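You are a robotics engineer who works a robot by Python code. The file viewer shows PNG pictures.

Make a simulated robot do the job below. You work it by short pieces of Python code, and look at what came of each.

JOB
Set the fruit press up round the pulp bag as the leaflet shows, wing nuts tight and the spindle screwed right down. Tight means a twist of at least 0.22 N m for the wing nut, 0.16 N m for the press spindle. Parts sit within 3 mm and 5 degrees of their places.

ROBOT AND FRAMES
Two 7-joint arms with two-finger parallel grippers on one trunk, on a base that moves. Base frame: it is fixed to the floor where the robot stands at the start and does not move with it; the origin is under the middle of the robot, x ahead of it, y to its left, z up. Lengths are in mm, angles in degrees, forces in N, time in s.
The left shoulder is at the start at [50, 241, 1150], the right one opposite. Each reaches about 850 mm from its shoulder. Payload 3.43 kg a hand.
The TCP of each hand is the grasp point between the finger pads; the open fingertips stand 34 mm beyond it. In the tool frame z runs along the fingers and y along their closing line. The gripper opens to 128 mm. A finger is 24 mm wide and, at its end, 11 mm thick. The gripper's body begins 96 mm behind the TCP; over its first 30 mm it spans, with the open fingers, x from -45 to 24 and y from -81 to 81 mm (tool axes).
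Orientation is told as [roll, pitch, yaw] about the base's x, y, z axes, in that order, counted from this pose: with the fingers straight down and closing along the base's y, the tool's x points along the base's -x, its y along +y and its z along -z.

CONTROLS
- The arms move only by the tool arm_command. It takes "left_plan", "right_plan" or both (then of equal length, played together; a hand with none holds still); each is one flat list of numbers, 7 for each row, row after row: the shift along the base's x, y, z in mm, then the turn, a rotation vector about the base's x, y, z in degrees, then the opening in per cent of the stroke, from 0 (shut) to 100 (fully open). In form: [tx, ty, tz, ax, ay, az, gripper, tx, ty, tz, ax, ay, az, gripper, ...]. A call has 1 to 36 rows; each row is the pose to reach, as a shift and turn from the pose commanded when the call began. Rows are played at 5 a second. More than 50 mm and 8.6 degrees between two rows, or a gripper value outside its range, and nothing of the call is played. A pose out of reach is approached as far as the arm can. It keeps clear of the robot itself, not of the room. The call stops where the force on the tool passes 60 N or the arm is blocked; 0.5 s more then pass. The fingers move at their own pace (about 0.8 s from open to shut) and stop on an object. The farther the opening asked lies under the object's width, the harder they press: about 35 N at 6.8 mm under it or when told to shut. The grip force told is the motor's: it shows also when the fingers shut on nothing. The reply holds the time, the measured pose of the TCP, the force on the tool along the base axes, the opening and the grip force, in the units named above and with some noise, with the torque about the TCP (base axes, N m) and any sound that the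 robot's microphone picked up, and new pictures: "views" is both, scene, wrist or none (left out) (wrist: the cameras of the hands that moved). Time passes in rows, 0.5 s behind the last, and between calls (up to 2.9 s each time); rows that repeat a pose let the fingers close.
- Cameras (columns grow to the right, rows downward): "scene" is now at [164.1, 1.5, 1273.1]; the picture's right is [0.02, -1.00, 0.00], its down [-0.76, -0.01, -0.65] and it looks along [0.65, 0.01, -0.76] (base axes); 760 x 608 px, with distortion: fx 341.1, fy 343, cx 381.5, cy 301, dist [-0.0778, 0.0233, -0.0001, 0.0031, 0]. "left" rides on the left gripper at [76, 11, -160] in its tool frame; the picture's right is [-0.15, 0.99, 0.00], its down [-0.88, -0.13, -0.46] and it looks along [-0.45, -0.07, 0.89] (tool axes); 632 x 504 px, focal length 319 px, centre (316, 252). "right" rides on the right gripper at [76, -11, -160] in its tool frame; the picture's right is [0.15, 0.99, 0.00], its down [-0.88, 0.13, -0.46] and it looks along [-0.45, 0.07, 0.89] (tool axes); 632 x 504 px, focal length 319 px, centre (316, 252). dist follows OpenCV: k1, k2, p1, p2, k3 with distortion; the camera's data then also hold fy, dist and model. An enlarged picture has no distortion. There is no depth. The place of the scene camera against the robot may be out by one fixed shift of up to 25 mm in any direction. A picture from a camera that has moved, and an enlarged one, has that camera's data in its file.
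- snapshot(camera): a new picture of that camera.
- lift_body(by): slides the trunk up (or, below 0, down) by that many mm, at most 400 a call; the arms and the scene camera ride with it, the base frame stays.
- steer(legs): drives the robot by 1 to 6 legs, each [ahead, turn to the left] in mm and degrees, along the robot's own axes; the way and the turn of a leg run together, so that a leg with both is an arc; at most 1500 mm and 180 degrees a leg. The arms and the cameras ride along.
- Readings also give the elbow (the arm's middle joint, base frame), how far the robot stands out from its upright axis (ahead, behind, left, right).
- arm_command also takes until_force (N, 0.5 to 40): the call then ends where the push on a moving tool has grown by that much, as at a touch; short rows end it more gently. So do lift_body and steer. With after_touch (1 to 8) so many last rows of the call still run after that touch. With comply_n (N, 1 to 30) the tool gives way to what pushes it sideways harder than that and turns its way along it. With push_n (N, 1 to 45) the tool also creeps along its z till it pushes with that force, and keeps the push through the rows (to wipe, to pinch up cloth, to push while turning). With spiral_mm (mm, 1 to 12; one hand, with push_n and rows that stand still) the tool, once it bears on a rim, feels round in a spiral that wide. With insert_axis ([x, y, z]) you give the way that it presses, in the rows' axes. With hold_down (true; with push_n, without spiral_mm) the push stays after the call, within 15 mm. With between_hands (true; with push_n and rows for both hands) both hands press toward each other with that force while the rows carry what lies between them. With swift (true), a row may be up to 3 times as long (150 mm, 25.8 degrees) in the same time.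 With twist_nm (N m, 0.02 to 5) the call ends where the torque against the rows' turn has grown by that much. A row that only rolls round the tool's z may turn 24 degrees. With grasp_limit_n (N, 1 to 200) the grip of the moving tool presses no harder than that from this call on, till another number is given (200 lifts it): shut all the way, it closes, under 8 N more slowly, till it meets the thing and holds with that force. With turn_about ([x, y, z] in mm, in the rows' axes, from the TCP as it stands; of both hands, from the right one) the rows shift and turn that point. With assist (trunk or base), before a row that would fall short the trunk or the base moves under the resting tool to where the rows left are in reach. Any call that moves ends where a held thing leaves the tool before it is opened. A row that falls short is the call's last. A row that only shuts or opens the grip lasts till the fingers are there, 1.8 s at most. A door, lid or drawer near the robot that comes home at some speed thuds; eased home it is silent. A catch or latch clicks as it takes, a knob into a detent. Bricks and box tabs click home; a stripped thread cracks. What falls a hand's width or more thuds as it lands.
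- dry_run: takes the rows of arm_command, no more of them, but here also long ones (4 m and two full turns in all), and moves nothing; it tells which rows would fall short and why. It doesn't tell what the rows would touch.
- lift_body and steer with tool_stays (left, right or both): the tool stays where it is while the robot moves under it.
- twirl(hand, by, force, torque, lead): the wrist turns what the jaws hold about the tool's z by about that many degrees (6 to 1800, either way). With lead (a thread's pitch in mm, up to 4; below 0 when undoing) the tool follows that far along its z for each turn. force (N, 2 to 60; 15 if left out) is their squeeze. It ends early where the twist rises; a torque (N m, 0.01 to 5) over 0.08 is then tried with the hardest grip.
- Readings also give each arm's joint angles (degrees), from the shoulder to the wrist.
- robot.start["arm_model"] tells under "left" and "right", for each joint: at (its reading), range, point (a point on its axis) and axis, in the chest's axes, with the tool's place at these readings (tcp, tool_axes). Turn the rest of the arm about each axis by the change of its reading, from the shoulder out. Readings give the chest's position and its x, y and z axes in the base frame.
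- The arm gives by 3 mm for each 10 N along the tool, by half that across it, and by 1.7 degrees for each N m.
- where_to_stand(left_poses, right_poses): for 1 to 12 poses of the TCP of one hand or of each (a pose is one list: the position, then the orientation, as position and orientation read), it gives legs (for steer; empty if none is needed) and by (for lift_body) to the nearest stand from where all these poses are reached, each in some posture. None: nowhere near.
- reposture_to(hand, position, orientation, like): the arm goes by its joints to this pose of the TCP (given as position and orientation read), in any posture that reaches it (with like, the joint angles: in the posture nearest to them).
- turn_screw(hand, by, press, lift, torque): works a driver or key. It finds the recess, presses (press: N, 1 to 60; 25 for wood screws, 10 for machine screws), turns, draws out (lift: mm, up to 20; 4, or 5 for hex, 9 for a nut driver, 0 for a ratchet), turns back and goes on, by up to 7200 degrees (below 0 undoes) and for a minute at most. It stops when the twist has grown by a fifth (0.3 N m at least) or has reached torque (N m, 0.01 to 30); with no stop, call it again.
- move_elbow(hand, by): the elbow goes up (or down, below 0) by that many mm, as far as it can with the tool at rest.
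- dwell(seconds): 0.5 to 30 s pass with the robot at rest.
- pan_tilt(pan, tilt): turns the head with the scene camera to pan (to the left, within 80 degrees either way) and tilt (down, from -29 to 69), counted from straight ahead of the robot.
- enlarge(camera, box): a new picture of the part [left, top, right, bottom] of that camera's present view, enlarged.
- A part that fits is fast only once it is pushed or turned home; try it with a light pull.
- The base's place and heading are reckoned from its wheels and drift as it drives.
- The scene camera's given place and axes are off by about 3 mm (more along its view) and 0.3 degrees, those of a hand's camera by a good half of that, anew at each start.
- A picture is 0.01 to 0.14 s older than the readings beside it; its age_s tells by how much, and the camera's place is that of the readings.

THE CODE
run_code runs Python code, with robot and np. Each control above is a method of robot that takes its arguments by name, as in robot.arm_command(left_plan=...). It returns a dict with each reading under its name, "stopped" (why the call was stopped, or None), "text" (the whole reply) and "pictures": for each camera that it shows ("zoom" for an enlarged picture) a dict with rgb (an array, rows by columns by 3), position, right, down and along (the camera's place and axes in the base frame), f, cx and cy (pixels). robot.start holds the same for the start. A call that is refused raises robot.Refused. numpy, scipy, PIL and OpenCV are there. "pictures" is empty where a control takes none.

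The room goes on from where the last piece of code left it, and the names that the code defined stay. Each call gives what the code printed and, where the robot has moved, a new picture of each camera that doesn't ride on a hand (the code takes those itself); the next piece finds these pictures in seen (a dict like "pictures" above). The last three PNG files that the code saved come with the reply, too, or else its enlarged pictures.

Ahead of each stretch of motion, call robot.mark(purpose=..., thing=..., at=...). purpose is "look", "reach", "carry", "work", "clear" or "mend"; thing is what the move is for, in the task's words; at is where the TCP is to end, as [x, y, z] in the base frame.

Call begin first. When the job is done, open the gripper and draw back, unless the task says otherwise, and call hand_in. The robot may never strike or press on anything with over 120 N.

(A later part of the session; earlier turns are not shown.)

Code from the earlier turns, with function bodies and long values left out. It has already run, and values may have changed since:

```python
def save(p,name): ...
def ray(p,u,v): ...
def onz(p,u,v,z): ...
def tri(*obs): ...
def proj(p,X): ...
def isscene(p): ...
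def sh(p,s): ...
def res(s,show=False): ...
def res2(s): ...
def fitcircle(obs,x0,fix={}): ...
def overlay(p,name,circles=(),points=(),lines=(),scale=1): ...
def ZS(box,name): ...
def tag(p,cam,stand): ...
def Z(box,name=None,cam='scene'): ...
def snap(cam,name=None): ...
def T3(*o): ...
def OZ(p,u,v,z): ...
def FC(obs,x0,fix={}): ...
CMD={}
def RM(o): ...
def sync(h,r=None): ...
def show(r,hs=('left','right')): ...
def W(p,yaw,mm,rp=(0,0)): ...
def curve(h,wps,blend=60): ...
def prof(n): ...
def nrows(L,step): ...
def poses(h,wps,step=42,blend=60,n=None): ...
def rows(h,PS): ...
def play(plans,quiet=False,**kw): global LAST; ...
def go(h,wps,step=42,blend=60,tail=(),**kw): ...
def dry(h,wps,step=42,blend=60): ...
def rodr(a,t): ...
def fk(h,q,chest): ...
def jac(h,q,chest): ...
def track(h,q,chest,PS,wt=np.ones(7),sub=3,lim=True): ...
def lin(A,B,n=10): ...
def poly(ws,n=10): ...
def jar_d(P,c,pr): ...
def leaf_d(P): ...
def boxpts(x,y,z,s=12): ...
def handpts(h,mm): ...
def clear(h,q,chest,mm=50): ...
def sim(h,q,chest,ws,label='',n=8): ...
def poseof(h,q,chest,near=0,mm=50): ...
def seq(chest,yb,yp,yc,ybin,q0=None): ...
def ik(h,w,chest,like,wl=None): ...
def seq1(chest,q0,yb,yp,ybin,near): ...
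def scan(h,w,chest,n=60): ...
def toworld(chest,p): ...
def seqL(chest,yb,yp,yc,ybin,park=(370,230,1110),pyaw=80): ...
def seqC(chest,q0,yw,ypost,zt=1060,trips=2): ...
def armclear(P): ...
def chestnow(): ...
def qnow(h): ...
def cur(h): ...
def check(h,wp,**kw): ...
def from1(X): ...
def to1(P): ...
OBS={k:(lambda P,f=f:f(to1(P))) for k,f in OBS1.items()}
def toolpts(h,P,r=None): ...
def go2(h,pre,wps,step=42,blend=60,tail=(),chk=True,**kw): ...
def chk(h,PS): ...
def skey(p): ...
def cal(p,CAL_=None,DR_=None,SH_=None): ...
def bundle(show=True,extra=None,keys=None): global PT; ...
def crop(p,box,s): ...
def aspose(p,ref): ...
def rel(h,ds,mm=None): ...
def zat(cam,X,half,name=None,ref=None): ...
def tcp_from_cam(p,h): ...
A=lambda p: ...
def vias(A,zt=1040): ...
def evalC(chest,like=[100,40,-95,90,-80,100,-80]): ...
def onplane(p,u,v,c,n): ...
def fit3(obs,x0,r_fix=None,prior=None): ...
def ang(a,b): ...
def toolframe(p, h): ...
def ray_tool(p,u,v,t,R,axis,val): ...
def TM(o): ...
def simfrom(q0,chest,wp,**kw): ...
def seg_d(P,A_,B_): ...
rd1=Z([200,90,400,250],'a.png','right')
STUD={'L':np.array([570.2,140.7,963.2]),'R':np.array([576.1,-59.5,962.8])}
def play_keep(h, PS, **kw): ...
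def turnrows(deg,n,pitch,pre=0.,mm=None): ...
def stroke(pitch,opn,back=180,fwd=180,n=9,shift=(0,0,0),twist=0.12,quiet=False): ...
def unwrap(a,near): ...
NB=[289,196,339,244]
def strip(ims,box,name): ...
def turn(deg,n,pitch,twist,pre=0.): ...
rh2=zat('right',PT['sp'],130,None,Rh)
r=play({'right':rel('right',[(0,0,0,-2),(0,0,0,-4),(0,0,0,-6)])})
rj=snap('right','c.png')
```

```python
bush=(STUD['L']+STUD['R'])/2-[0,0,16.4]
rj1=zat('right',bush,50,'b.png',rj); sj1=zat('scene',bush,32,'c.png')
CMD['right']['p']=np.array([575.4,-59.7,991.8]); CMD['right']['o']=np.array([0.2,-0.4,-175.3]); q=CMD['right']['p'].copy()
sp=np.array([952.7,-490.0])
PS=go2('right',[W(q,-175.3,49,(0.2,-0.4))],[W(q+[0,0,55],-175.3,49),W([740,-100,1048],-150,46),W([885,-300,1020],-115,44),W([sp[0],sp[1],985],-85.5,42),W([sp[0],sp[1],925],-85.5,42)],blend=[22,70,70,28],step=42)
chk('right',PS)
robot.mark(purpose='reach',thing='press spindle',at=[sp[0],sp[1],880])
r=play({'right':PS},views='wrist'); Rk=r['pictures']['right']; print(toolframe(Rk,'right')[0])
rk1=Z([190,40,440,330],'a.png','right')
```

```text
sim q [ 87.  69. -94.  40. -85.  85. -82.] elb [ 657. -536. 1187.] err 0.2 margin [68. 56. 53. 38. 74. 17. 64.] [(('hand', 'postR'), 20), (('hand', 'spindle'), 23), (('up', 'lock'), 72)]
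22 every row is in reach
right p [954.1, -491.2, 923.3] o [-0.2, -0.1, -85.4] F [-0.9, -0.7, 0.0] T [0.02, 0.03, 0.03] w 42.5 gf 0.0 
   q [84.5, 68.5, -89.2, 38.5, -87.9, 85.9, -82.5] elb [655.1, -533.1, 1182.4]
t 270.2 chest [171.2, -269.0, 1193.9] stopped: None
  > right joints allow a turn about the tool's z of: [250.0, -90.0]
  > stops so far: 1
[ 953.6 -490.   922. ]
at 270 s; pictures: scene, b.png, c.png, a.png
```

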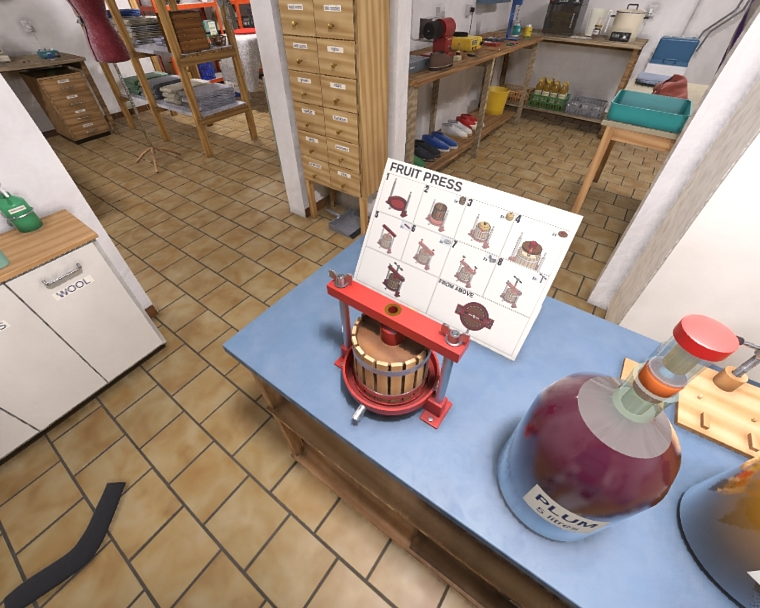

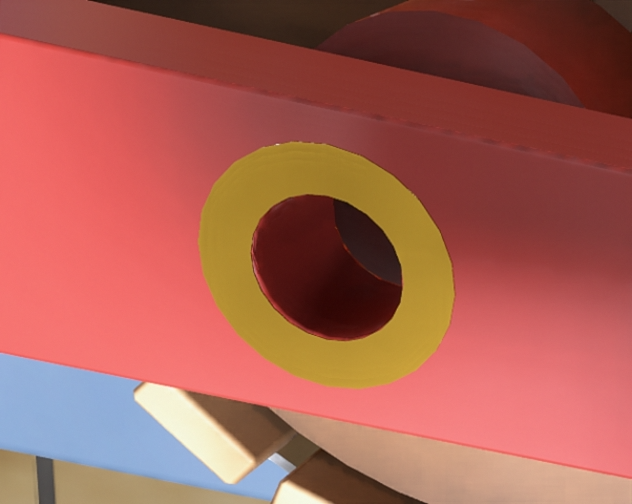

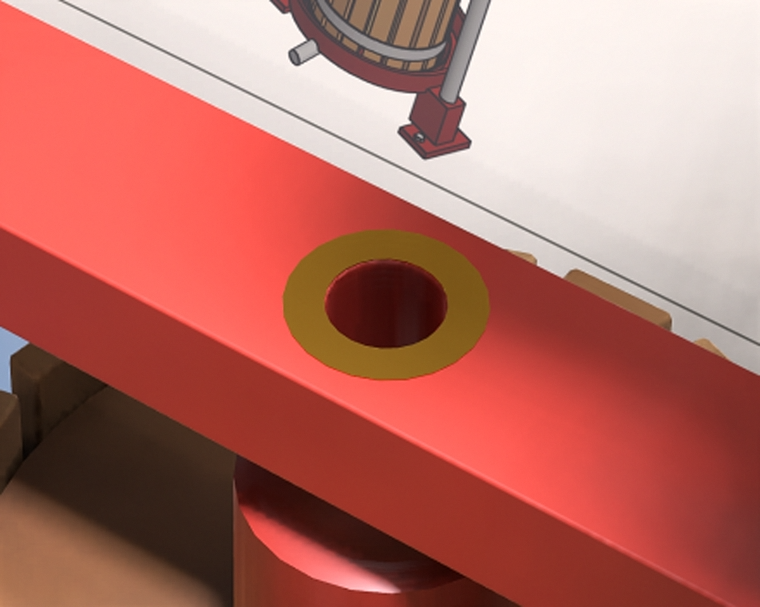

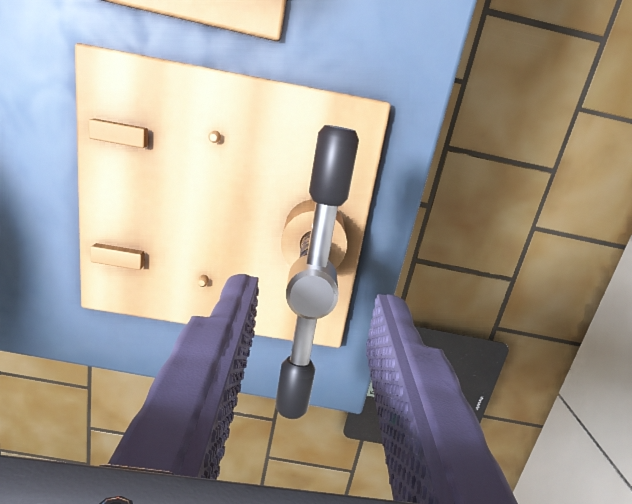

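```python
rk2=Z([274,145,354,235],'a.png','right')
t,R=toolframe(Rk,'right')
hv=OZ(rk1,312,295.5,869); print(hv,R.T@(hv-t), T3((rk1,312,295.5),(rh2,310.5,259)))
a_,b_=OZ(rk1,339,127,857),OZ(rk1,292,417,857); print(a_,b_,ang(a_,b_),np.degrees(np.arctan2(R[1,0],R[0,0])))
print('bush',FC([(rj1,[(251,250),(403,282),(312,194),(340,340)]),(sj1,[(325,303),(447,303),(387,259),(386,348)])],[*bush,7]))
print('hub',FC([(rd1,[(152,370),(360,368),(258,271),(254,467)])],[952,-490,867,12],{'z':867}))
print('holder',FC([(rd1,[(199,205),(401,215),(300,112),(225,145),(380,150)])],[952,-490,787,18],{'z':787.5}))
overlay(cal(rk2),'b.png',circles=[[*hv,10],[hv[0],hv[1],867,12],[hv[0],hv[1],845,12],[hv[0],hv[1],787.5,18],[hv[0],hv[1],787.5,7]])
```

```text
[ 952.4 -489.5  869. ] [ 0.6 -1.  53. ] (array([ 951.9, -486.6,  877.2]), [0.009334427760872083, 0.009334427760797926])
[ 948.3 -426.3  857. ] [ 957.5 -555.9  857. ] 94.09315070104992 94.6967064427468
bush (array([572.3,  39. , 948.3,   7.7]), array([-0.2,  0.2,  0. , -0. ,  0.1, -0.2,  0.1, -0.1]))
hub (array([ 952.4, -490.5,  867. ,   10.9]), array([ 0.,  0., -0., -0.]))
holder (array([ 952.5, -490.5,  787.5,   17.7]), array([ 0.1, -0.2, -0.1, -0.1,  0.3]))
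at 270 s; pictures: a.png, b.png
```

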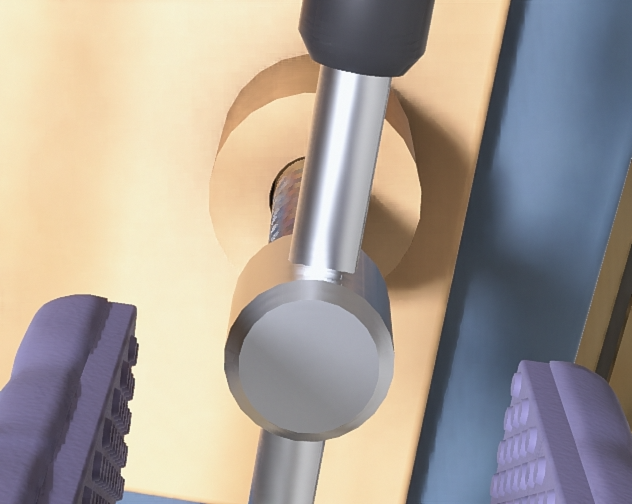

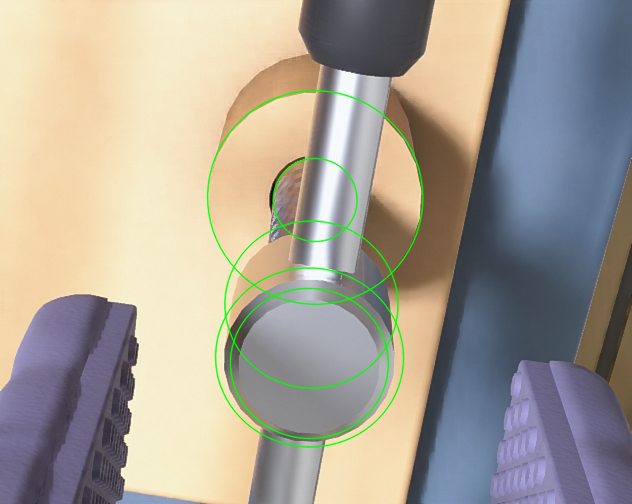

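```python
CMD['right']['p']=(CMD['right']['p']+np.array(r['right_position'])+t)/3
d=hv-t-R[:,0]*0.8+R[:,1]*0.4; d[2]=877.5-922.8; g=CMD['right']['p']+d; print(g)
r=go('right',[W(g,-86,40)],step=22,tail=[0])
rk3=Z([240,140,390,260],'a.png','right')
bush=np.array([573.2,40.3,946.8])
wp=[W([g[0],g[1],985],-86,0),W([915,-420,1075],-72,0),W([850,-290,1100],-45,0),W([700,0,1108],12,0),W([*bush[:2],1108],36,0),W([*bush[:2],1094],38,0)]
kw=dict(blend=[35,50,60,60,7],step=42)
check('right',wp,**kw)
```

```text
[ 952.7 -490.6  878.1]
right p [952.0, -490.0, 878.2] o [-0.2, -0.1, -85.9] F [-0.2, -0.1, -0.2] T [0.0, -0.02, -0.04] w 21.2 gf 35.4 
   q [77.6, 66.6, -88.9, 35.8, -84.6, 80.2, -83.2] elb [663.7, -526.0, 1162.6]
t 272.1 chest [171.3, -269.0, 1193.8] stopped: None
  > right joints allow a turn about the tool's z of: [250.0, -90.0]
  > stops so far: 1
sim q [ 101.   12.  -81.   72.  -83.  104. -114.] elb [ 625. -246. 1255.] err 0.3 margin [66. 35. 58. 35. 69.  6. 58.] [(('hand', 'spindle'), -12), (('up', 'lock'), 70), (('up', 'apple'), 75)]
24 rows: every row is in reach
at 272 s; pictures: scene, a.png
```

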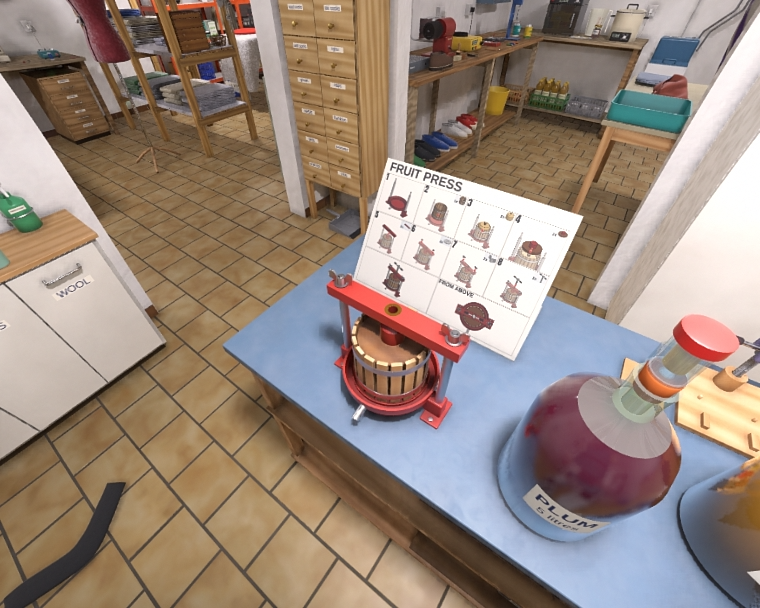

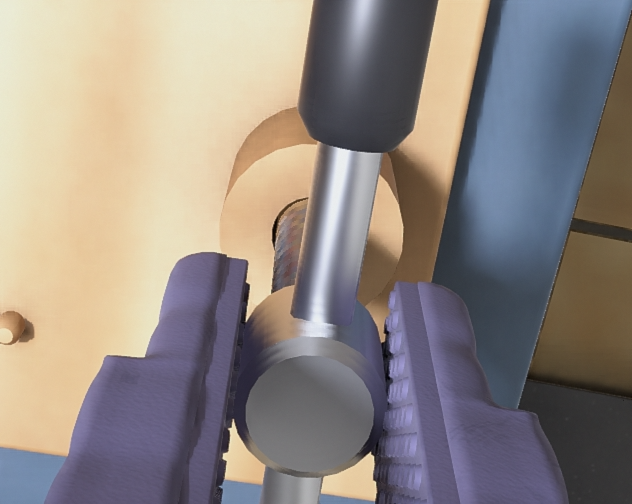

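```python
del OBS['spindle']
robot.mark(purpose='carry',thing='press spindle',at=[bush[0],bush[1],1055])
r=play({'right':rel('right',[(0,0,z) for z in (5,14,26,40,54,64)])})
sk1=Z([700,345,760,410],'a.png'); rk4=Z([240,140,390,260],'b.png','right')
```

```text
right p [951.6, -489.7, 942.6] o [-0.2, -0.1, -85.9] F [-0.7, 0.7, -2.4] T [-0.03, -0.02, -0.04] w 21.2 gf 35.3 
   q [89.0, 69.6, -92.6, 40.6, -87.6, 87.6, -80.9] elb [655.7, -534.9, 1190.9]
t 273.8 chest [173.3, -267.1, 1194.1] stopped: None
  > right joints allow a turn about the tool's z of: [250.0, -90.0]
  > stops so far: 1
at 274 s; pictures: scene, a.png, b.png
```

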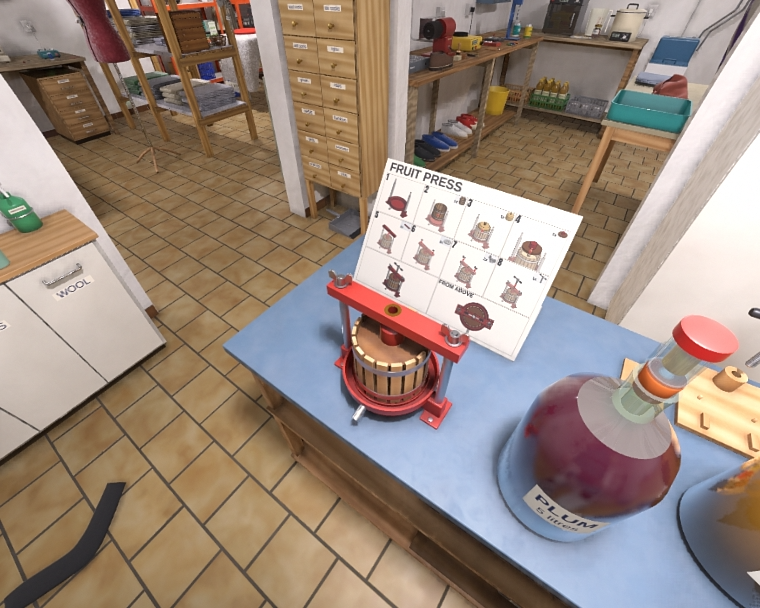

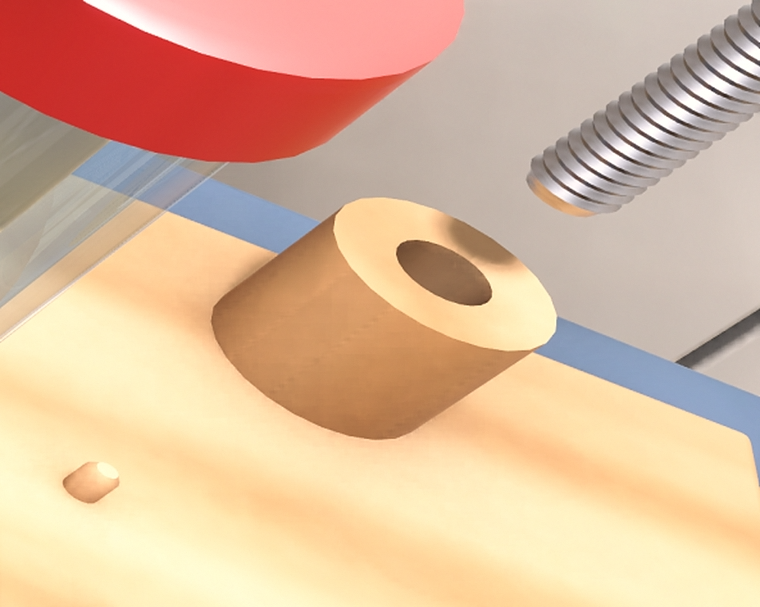

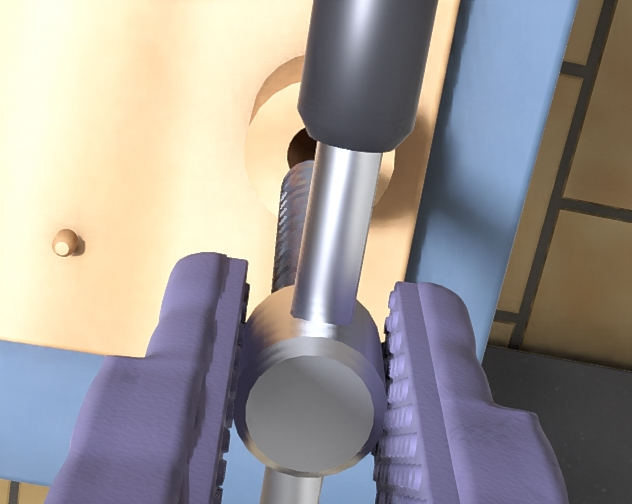

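```python
g=CMD['right']['p']
wp=[W([g[0]-8,g[1]+12,1020],-82,0),W([860,-300,1095],-48,0),W([700,0,1103],12,0),W([*bush[:2],1103],36,0),W([*bush[:2],1074],38,0)]
kw=dict(blend=[40,70,60,14],step=42)
check('right',wp,**kw)
r=go('right',wp,tail=[0],views='wrist',**kw); Rl=r['pictures']['right']; print(toolframe(Rl,'right')[0])
rl1=Z([274,145,354,209],'a.png','right'); sl1=zat('scene',bush+[0,0,8],32,'b.png'); sl2=Z([320,190,470,330],'c.png')
```

```text
sim q [ 101.   13.  -84.   75.  -82.  101. -113.] elb [ 631. -249. 1252.] err 0.3 margin [65. 36. 55. 40. 71.  8. 59.] [(('up', 'lock'), 67), (('fore', 'lock'), 95), (('up', 'apple'), 101)]
22 rows: every row is in reach
right p [572.9, 40.1, 1075.5] o [0.1, -0.2, 38.3] F [0.2, -0.5, -3.4] T [-0.01, -0.02, 0.02] w 21.2 gf 34.6 
   q [101.2, 13.1, -84.7, 74.3, -81.7, 100.2, -113.6] elb [630.2, -250.0, 1258.2]
t 278.4 chest [172.9, -268.2, 1193.8] stopped: None
  > right joints allow a turn about the tool's z of: [290.0, -50.0]
  > stops so far: 1
[ 573.8   42.  1076. ]
at 278 s; pictures: scene, a.png, b.png, c.png
```

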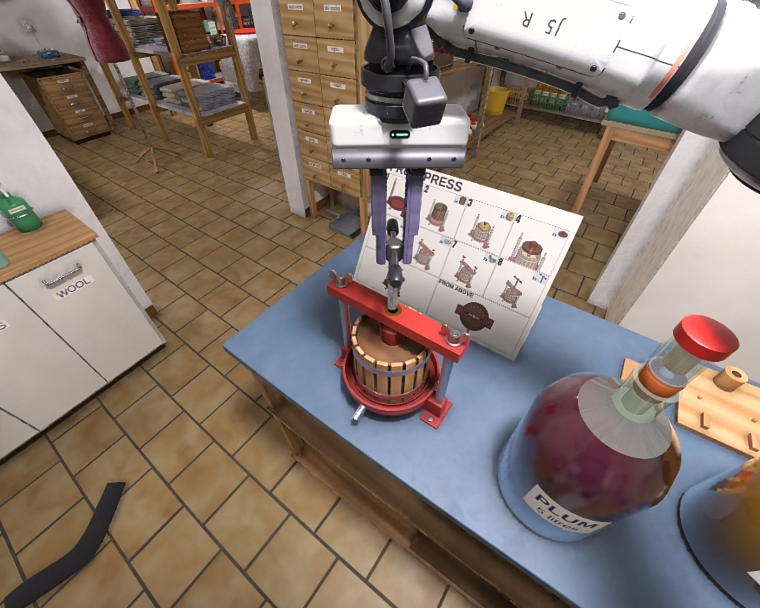

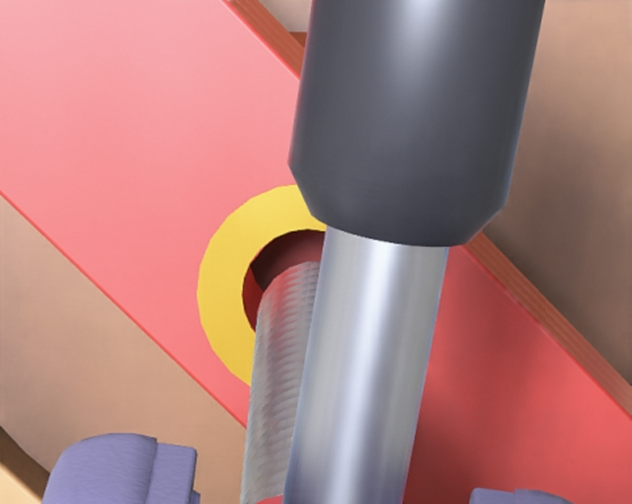

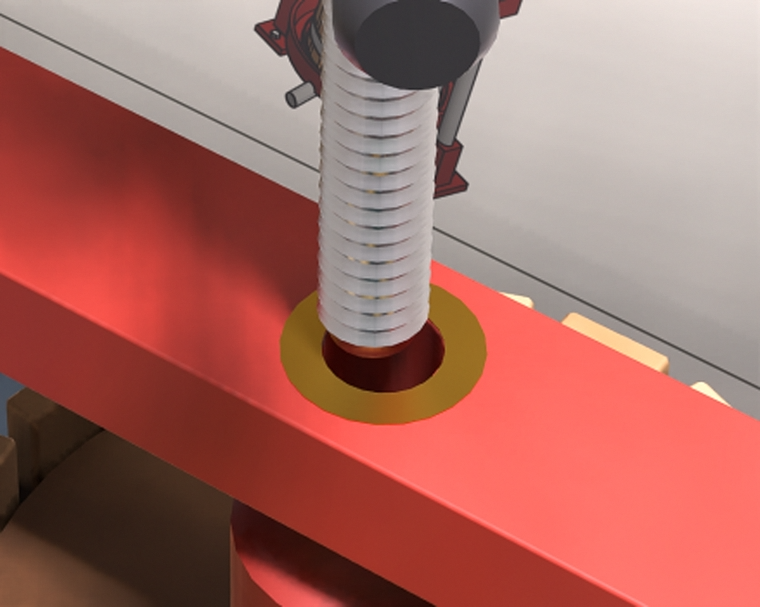

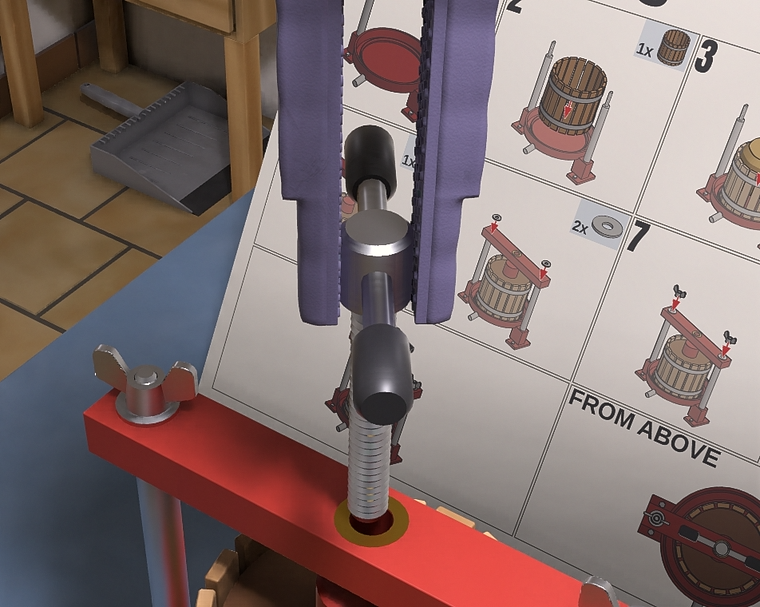

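```python
bv,e1=T3((rl1,309,294),(sl1,383,347.5)); tv,e2=T3((rl1,317,323),(sl1,373.3,308.5)); print(bv,tv,bv-tv,e1,e2)
hv,_=T3((aspose(rk4,rl1),310.5,413),(sl2,376.5,228)); print('hub',hv,hv-tv)
d=(bv-tv); gap=-d[2]-2.5; print(gap)
r=play({'right':rel('right',[(d[0]*.75,d[1]*.75,-gap*0.3),(d[0]*.75,d[1]*.75,-(gap-1.5))])})
rl2=Z([274,145,354,209],'a.png','right'); sl3=zat('scene',bush+[0,0,8],32,'b.png')
```

```text
[575.4  41.5 944.2] [576.1  43.6 949.4] [-0.7 -2.1 -5.2] [0.2759508404284211, 0.27595084042831286] [0.27145678408095636, 0.27145678408103624]
hub [ 574.9   42.9 1066.2] [ -1.2  -0.8 116.9]
2.709021309903733
right p [573.1, 40.3, 1075.8] o [0.1, -0.2, 38.2] F [-0.8, 0.1, -2.9] T [0.0, 0.02, 0.0] w 21.2 gf 35.1 
   q [101.0, 13.5, -84.8, 74.9, -81.8, 100.1, -113.3] elb [630.3, -255.0, 1254.5]
t 279.0 chest [173.1, -268.3, 1193.8] stopped: None
  > right joints allow a turn about the tool's z of: [290.0, -50.0]
  > stops so far: 1
at 279 s; pictures: scene, a.png, b.png
```

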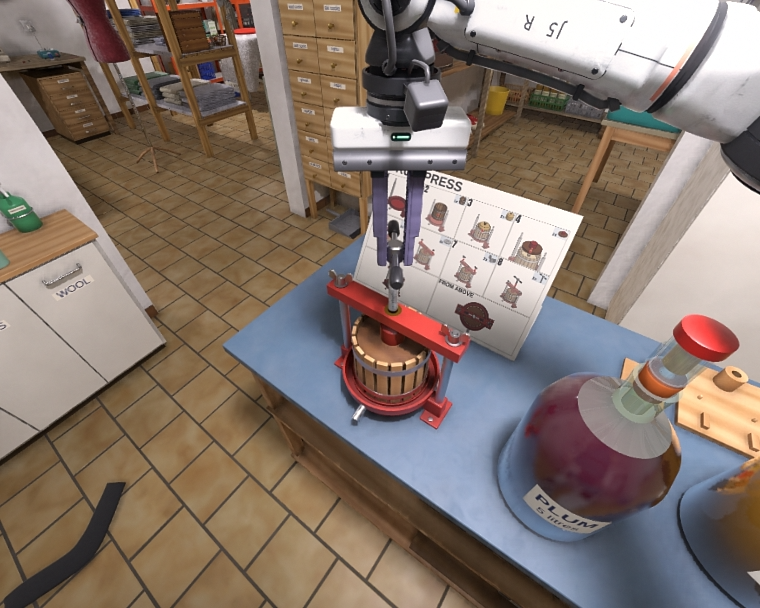

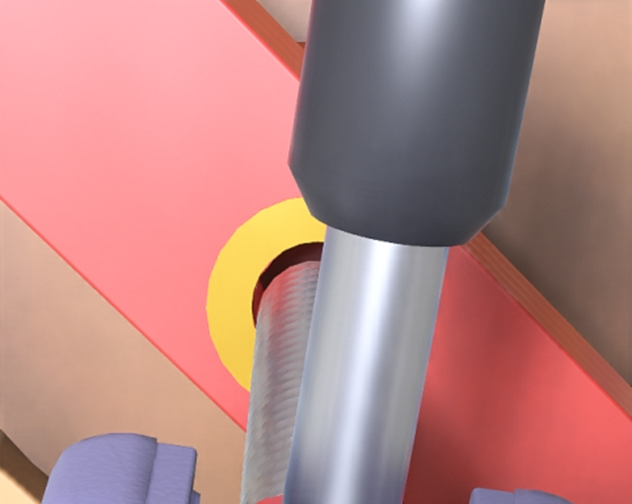

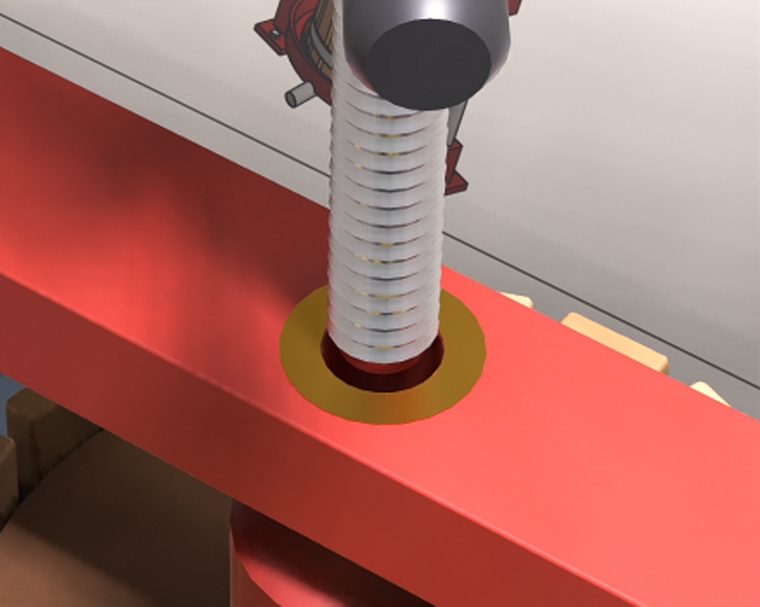

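```python
import inspect
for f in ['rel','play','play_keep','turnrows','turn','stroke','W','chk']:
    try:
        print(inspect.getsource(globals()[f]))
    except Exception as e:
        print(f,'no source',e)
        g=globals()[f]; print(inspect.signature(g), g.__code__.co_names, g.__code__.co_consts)
print(CMD['right'])
zat('scene',bush+np.array([0,0,8]),32)
Z([240,140,390,260],'h1','right')
```

```text
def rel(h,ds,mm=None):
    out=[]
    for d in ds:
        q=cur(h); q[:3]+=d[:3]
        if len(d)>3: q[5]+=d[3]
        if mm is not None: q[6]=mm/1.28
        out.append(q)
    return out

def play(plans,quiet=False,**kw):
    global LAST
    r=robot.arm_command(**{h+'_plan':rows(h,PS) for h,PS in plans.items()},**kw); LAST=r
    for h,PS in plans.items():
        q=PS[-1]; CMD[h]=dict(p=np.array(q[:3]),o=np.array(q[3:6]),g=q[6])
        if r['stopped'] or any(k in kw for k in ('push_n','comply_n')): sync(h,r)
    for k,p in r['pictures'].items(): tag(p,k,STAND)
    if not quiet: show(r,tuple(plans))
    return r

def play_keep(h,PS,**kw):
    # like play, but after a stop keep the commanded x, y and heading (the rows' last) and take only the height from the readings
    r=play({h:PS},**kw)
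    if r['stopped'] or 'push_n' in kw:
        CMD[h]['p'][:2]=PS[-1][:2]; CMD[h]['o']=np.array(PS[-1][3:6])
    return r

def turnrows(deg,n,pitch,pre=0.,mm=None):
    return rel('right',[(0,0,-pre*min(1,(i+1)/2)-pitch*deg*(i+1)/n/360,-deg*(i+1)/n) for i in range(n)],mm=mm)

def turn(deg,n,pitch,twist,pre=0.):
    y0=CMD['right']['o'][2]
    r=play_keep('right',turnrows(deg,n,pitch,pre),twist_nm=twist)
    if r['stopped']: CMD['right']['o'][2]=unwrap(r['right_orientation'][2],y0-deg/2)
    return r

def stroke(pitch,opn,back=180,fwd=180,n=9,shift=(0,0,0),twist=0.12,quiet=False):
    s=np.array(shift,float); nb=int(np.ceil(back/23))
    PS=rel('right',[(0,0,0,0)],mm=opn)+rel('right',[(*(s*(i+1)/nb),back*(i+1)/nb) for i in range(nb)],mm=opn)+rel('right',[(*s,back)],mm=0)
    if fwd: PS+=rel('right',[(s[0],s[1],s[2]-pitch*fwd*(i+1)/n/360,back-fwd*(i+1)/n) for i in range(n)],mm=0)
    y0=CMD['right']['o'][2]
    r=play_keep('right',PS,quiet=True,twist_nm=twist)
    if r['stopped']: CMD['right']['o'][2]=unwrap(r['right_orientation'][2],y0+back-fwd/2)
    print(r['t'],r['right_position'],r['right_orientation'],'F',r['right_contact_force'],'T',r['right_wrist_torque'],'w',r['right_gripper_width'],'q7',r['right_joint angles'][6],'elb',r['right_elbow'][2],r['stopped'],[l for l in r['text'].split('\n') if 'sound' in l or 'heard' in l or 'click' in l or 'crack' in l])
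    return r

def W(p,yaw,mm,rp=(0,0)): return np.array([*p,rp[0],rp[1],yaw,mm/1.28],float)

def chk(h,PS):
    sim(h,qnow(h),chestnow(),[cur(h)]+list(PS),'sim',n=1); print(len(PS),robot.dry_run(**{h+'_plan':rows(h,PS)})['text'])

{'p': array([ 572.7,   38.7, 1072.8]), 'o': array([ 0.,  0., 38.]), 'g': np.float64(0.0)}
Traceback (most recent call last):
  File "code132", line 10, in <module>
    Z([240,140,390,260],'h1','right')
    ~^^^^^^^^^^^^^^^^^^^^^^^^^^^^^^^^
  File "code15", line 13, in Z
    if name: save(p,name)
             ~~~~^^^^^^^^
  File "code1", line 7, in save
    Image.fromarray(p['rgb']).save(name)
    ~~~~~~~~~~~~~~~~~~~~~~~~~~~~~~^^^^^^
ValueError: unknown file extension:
at 279 s; pictures: 398_zoom.png, 399_zoom.png
```

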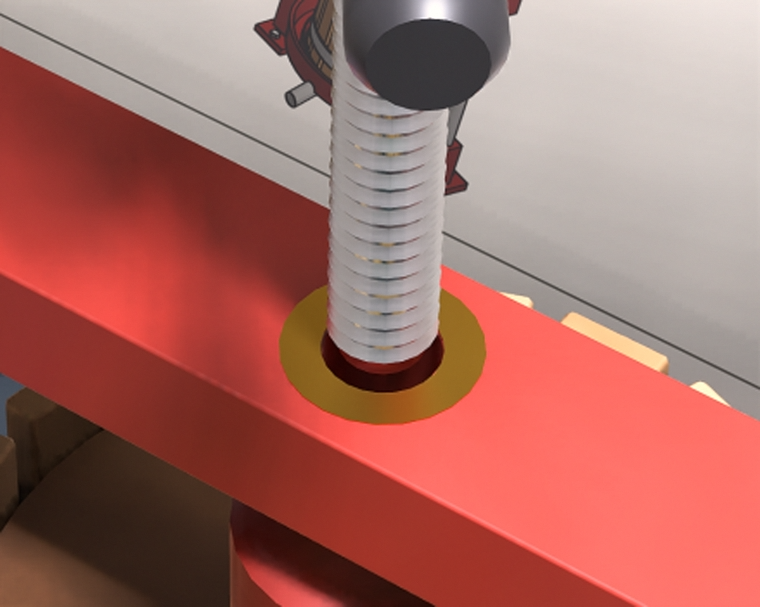

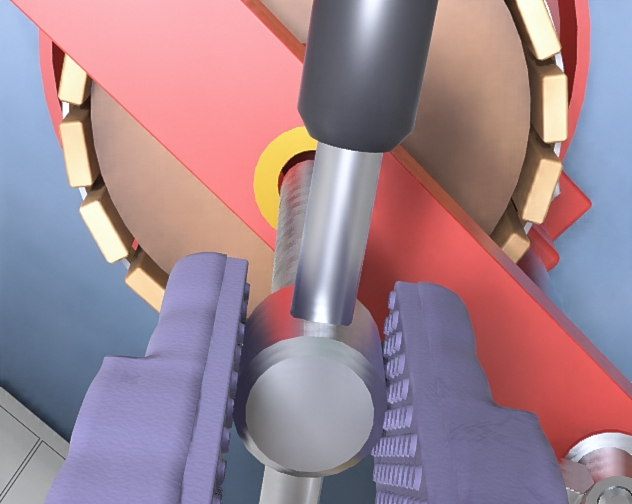

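```python
robot.mark(purpose='carry',thing='press spindle',at=[573,39,1060])
r=play_keep('right',rel('right',[(0,0,-z) for z in (2,4,6,8,10,12,14,16,18,20)]),until_force=4)
print(r['text'])
zat('scene',bush+np.array([0,0,8]),32)
Z([240,140,390,260],None,'right')
```

```text
right p [573.3, 39.8, 1073.9] o [0.0, -0.2, 38.2] F [0.5, 0.6, -2.6] T [-0.03, 0.03, 0.0] w 21.2 gf 34.8 
   q [100.9, 13.5, -84.8, 75.0, -81.9, 100.0, -113.2] elb [627.8, -250.2, 1253.2]
t 280.2 chest [173.0, -268.3, 1193.8] stopped: stopped in row 3 (right hand): the force on the tool changed by as much as was asked; the commanded pose now lies on the row's line, as far along as the tool got
  > right joints allow a turn about the tool's z of: [290.0, -50.0]
  > stops so far: 1
  > stopped in row 3 (right hand): the force on the tool changed by as much as was asked; the commanded pose now lies on the row's line, as far along as the tool got
t: 280.2
left_position: [-67.1, 187.0, 1045.7]
left_orientation: [-0.1, -0.1, 165.4]
left_contact_force: [-0.2, 0.5, -0.2]
left_wrist_torque: [0.05, -0.02, 0.01]
left_gripper_width: 51.8
left_grasp_force: 0.0
left_joint angles: [84.2, 137.6, -68.1, 132.7, -74.7, 100.1, -59.5]
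left_elbow: [-261.9, -36.4, 1224.9]
right_position: [573.3, 39.8, 1073.9]
right_orientation: [0.0, -0.2, 38.2]
right_contact_force: [0.5, 0.6, -2.6]
right_wrist_torque: [-0.03, 0.03, 0.0]
right_gripper_width: 21.2
right_grasp_force: 34.8
right_joint angles: [100.9, 13.5, -84.8, 75.0, -81.9, 100.0, -113.2]
right_elbow: [627.8, -250.2, 1253.2]
right joints allow a turn about the tool's z of: [290.0, -50.0]
trunk travel left (down, up): [-366.0, 36.0]
robot x, y, heading: [170.5, -269.7, 42.4]
stands out: [550.0, 280.0, 553.0, 358.0]
chest position: [173.0, -268.3, 1193.8]
chest axes: [[0.74, 0.6726, -0.0002], [-0.6726, 0.74, 0.0], [0.0001, 0.0001, 1.0]]
head pan, tilt: [-4.9, 45.0]
stops so far: 1
stopped in row 3 (right hand): the force on the tool changed by as much as was asked; the commanded pose now lies on the row's line, as far along as the tool got
at 280 s; pictures: scene, 402_zoom.png, 403_zoom.png
```

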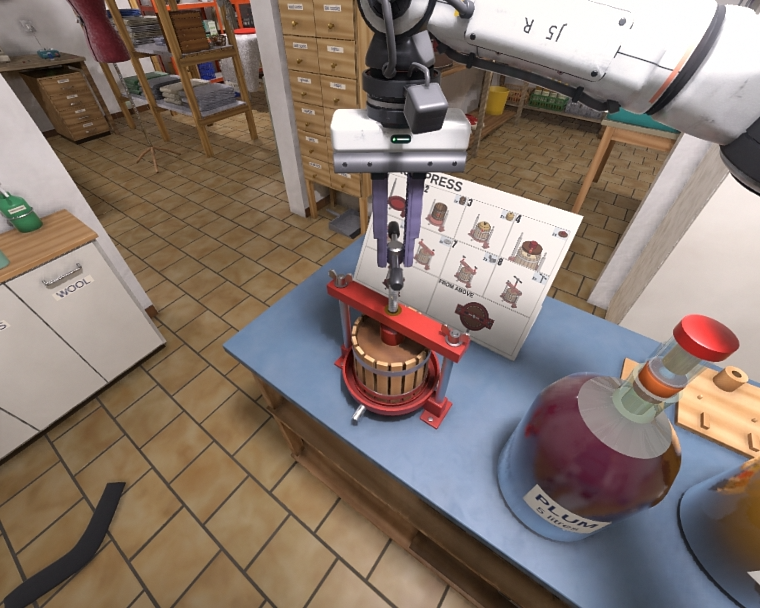

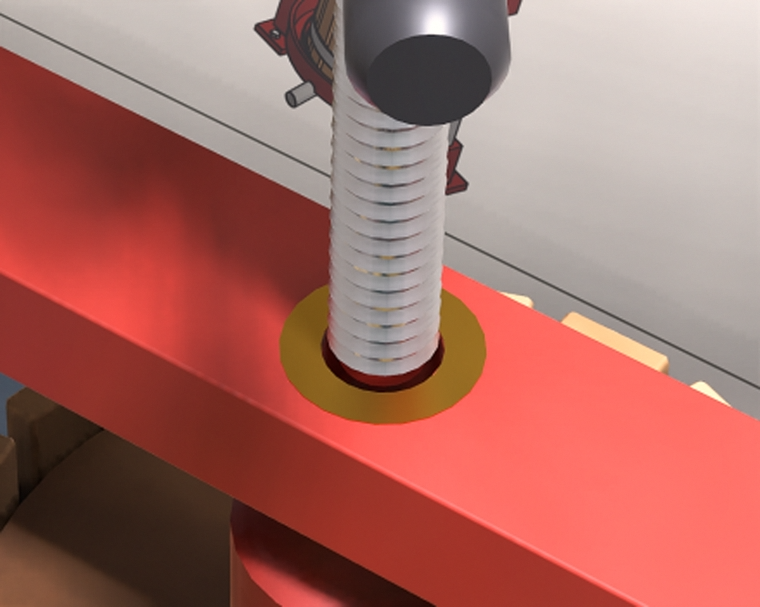

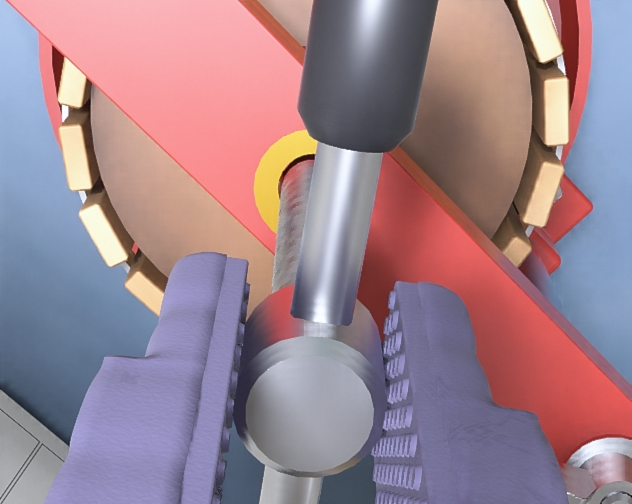

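```python
a=zat('scene',bush+np.array([0,0,2]),16)
b=Z([290,160,335,196],None,'right')
print(CMD['right'])
c=Z([320,190,470,330])
```

```text
{'p': array([ 572.7,   38.7, 1073.9]), 'o': array([ 0.,  0., 38.]), 'g': np.float64(0.0)}
at 280 s; pictures: 406_zoom.png, 407_zoom.png, 408_zoom.png
```

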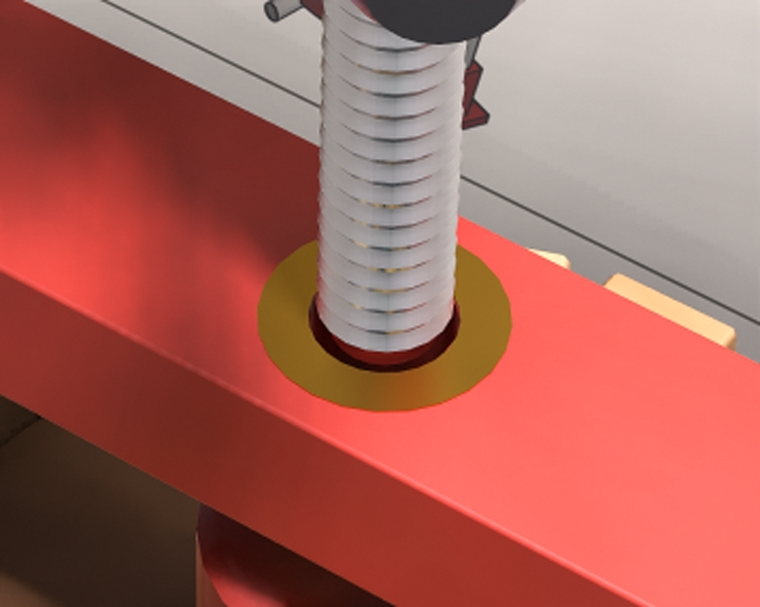

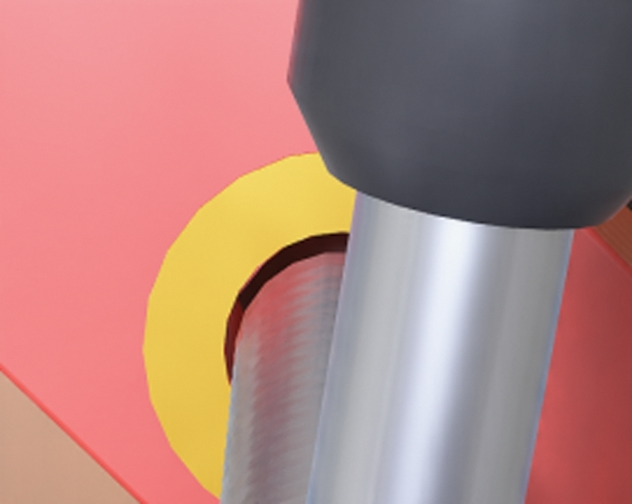

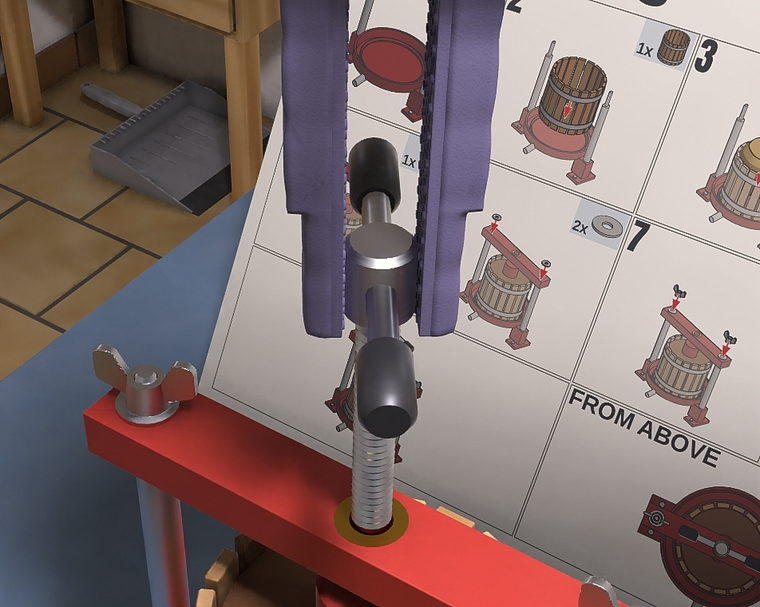

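```python
PS=rel('right',[(0,0,0,-280*(i+1)/14) for i in range(14)])
chk('right',PS)
robot.mark(purpose='work',thing='press spindle',at=[573,39,1070])
r=play_keep('right',PS,push_n=4,twist_nm=0.15)
if r['stopped']: CMD['right']['o'][2]=unwrap(r['right_orientation'][2],38-140)
print(CMD['right'])
a=zat('scene',bush+np.array([0,0,2]),16)
c=Z([320,190,470,330])
b=Z([240,140,390,260],None,'right')
```

```text
sim q [ 113.   13. -103.   75.  -67.   89.  164.] elb [ 616. -259. 1308.] err 0.0 margin [57. 36. 44. 69. 83. 15.  8.] [(('up', 'lock'), 70), (('fore', 'lock'), 99), (('hand', 'postR'), 112)]
14 every row is in reach
right p [574.5, 40.2, 1069.0] o [0.0, -0.2, 118.1] F [1.6, 2.5, 0.2] T [0.0, -0.05, 0.06] w 21.2 gf 34.9 
   q [109.4, 13.5, -98.9, 75.3, -70.7, 90.7, 164.6] elb [621.6, -259.2, 1294.3]
t 283.4 chest [173.2, -268.1, 1193.8] stopped: None
  > right joints allow a turn about the tool's z of: [10.0, -330.0]
  > stops so far: 1
{'p': array([ 572.7,   38.7, 1069. ]), 'o': array([   0.,    0., -242.]), 'g': np.float64(0.0)}
at 283 s; pictures: scene, 412_zoom.png, 413_zoom.png, 414_zoom.png
```

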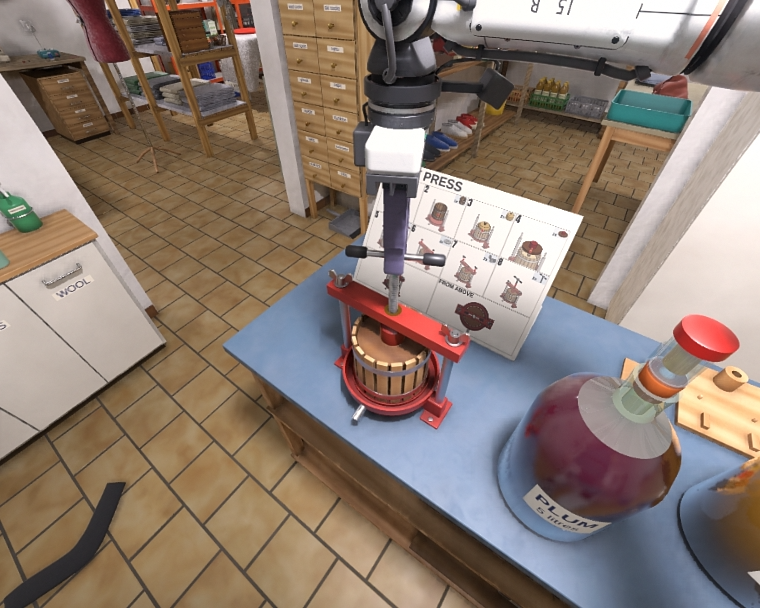

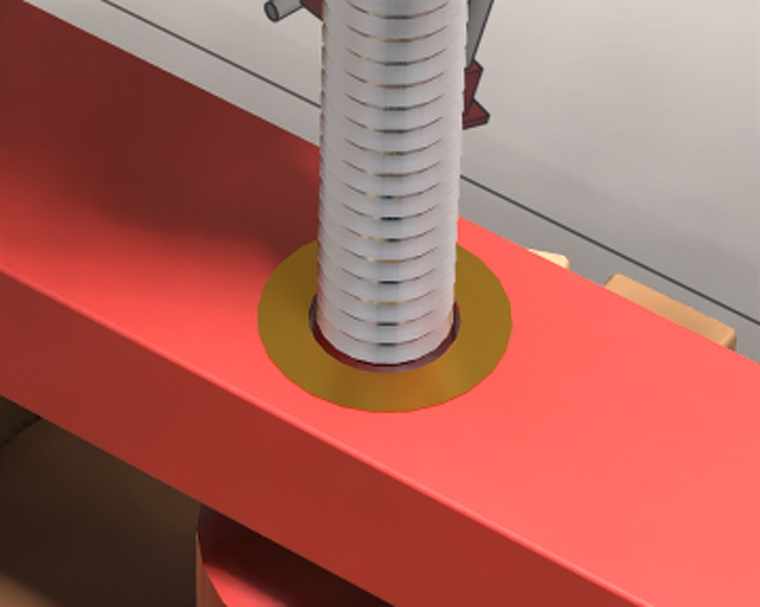

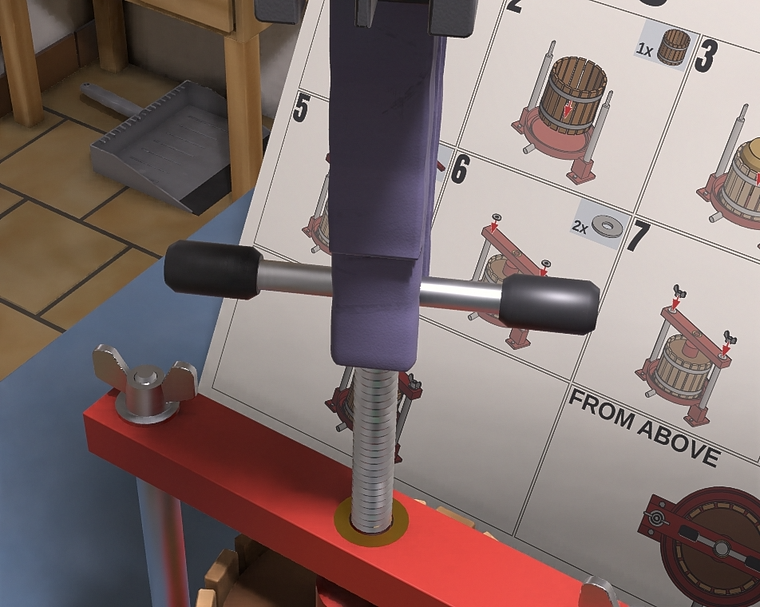

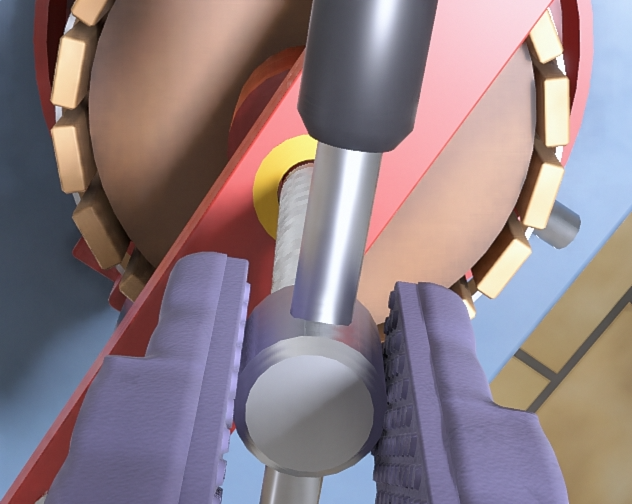

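```python
S0=c; H0=b
r=play({'right':rel('right',[(0.6,0.8,2.5)]*3)})
```

```text
right p [574.6, 40.2, 1069.0] o [0.0, -0.2, 118.2] F [-0.5, 0.7, -4.2] T [0.04, 0.02, -0.02] w 21.2 gf 34.9 
   q [109.4, 13.5, -98.9, 75.2, -70.7, 90.7, 164.4] elb [621.6, -259.2, 1294.3]
t 284.1 chest [173.2, -268.1, 1193.8] stopped: None
  > left_mean force: [0.33, 0.19, -0.21]
  > right_mean force: [0.33, 0.21, -4.81]
  > right joints allow a turn about the tool's z of: [10.0, -330.0]
  > stops so far: 1
at 284 s; pictures: scene
```

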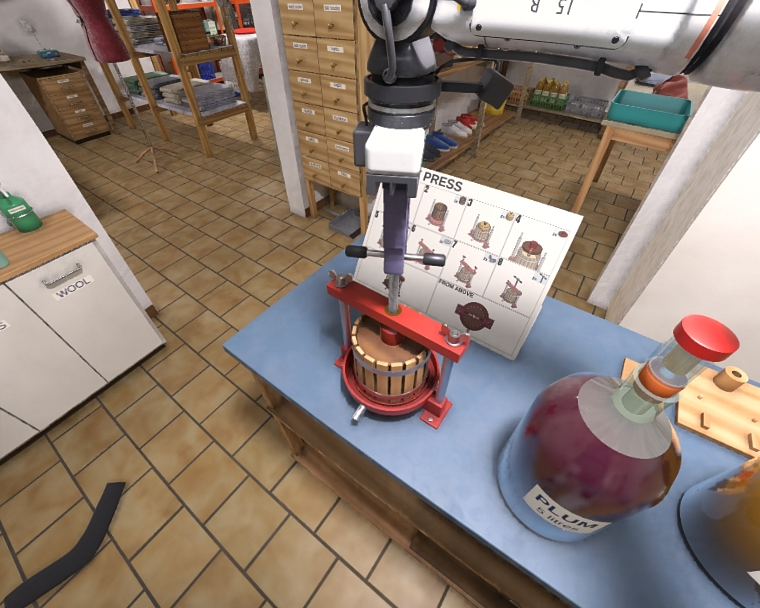

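```python
def backrows(up,down,opn=36,sxy=(0,0)):
    sx,sy=sxy
    PS=rel('right',[(0,0,0,0)],mm=opn)
    PS+=rel('right',[(0,0,up,6)],mm=opn)
    PS+=rel('right',[(sx*(i+1)/7,sy*(i+1)/7,up,6+166*(i+1)/7) for i in range(7)],mm=opn)
    PS+=rel('right',[(sx,sy,up-down,180)],mm=opn)
    return PS
PS=backrows(22,14)
chk('right',PS)
robot.mark(purpose='work',thing='press spindle',at=[574,40,1078])
r=play({'right':PS})
a=zat('scene',bush+np.array([0,0,2]),16)
c=Z([320,190,470,330])
b=Z([240,140,390,260],None,'right')
```

```text
sim q [102.  13. -86.  75. -80. 100. -13.] elb [ 629. -251. 1261.] err 0.1 margin [59. 36. 48. 69. 84. 14.  7.] [(('up', 'lock'), 73), (('fore', 'lock'), 103), (('hand', 'postR'), 108)]
10 every row is in reach
right p [575.3, 39.8, 1077.1] o [-0.1, -0.3, -61.4] F [0.5, -0.6, -0.3] T [0.01, 0.02, 0.02] w 35.9 gf 0.1 
   q [101.7, 13.1, -85.5, 73.9, -81.0, 100.2, -14.2] elb [627.1, -250.0, 1254.2]
t 286.9 chest [173.1, -268.3, 1193.8] stopped: None
  > right joints allow a turn about the tool's z of: [190.0, -150.0]
  > stops so far: 1
at 287 s; pictures: scene, 421_zoom.png, 422_zoom.png, 423_zoom.png
```

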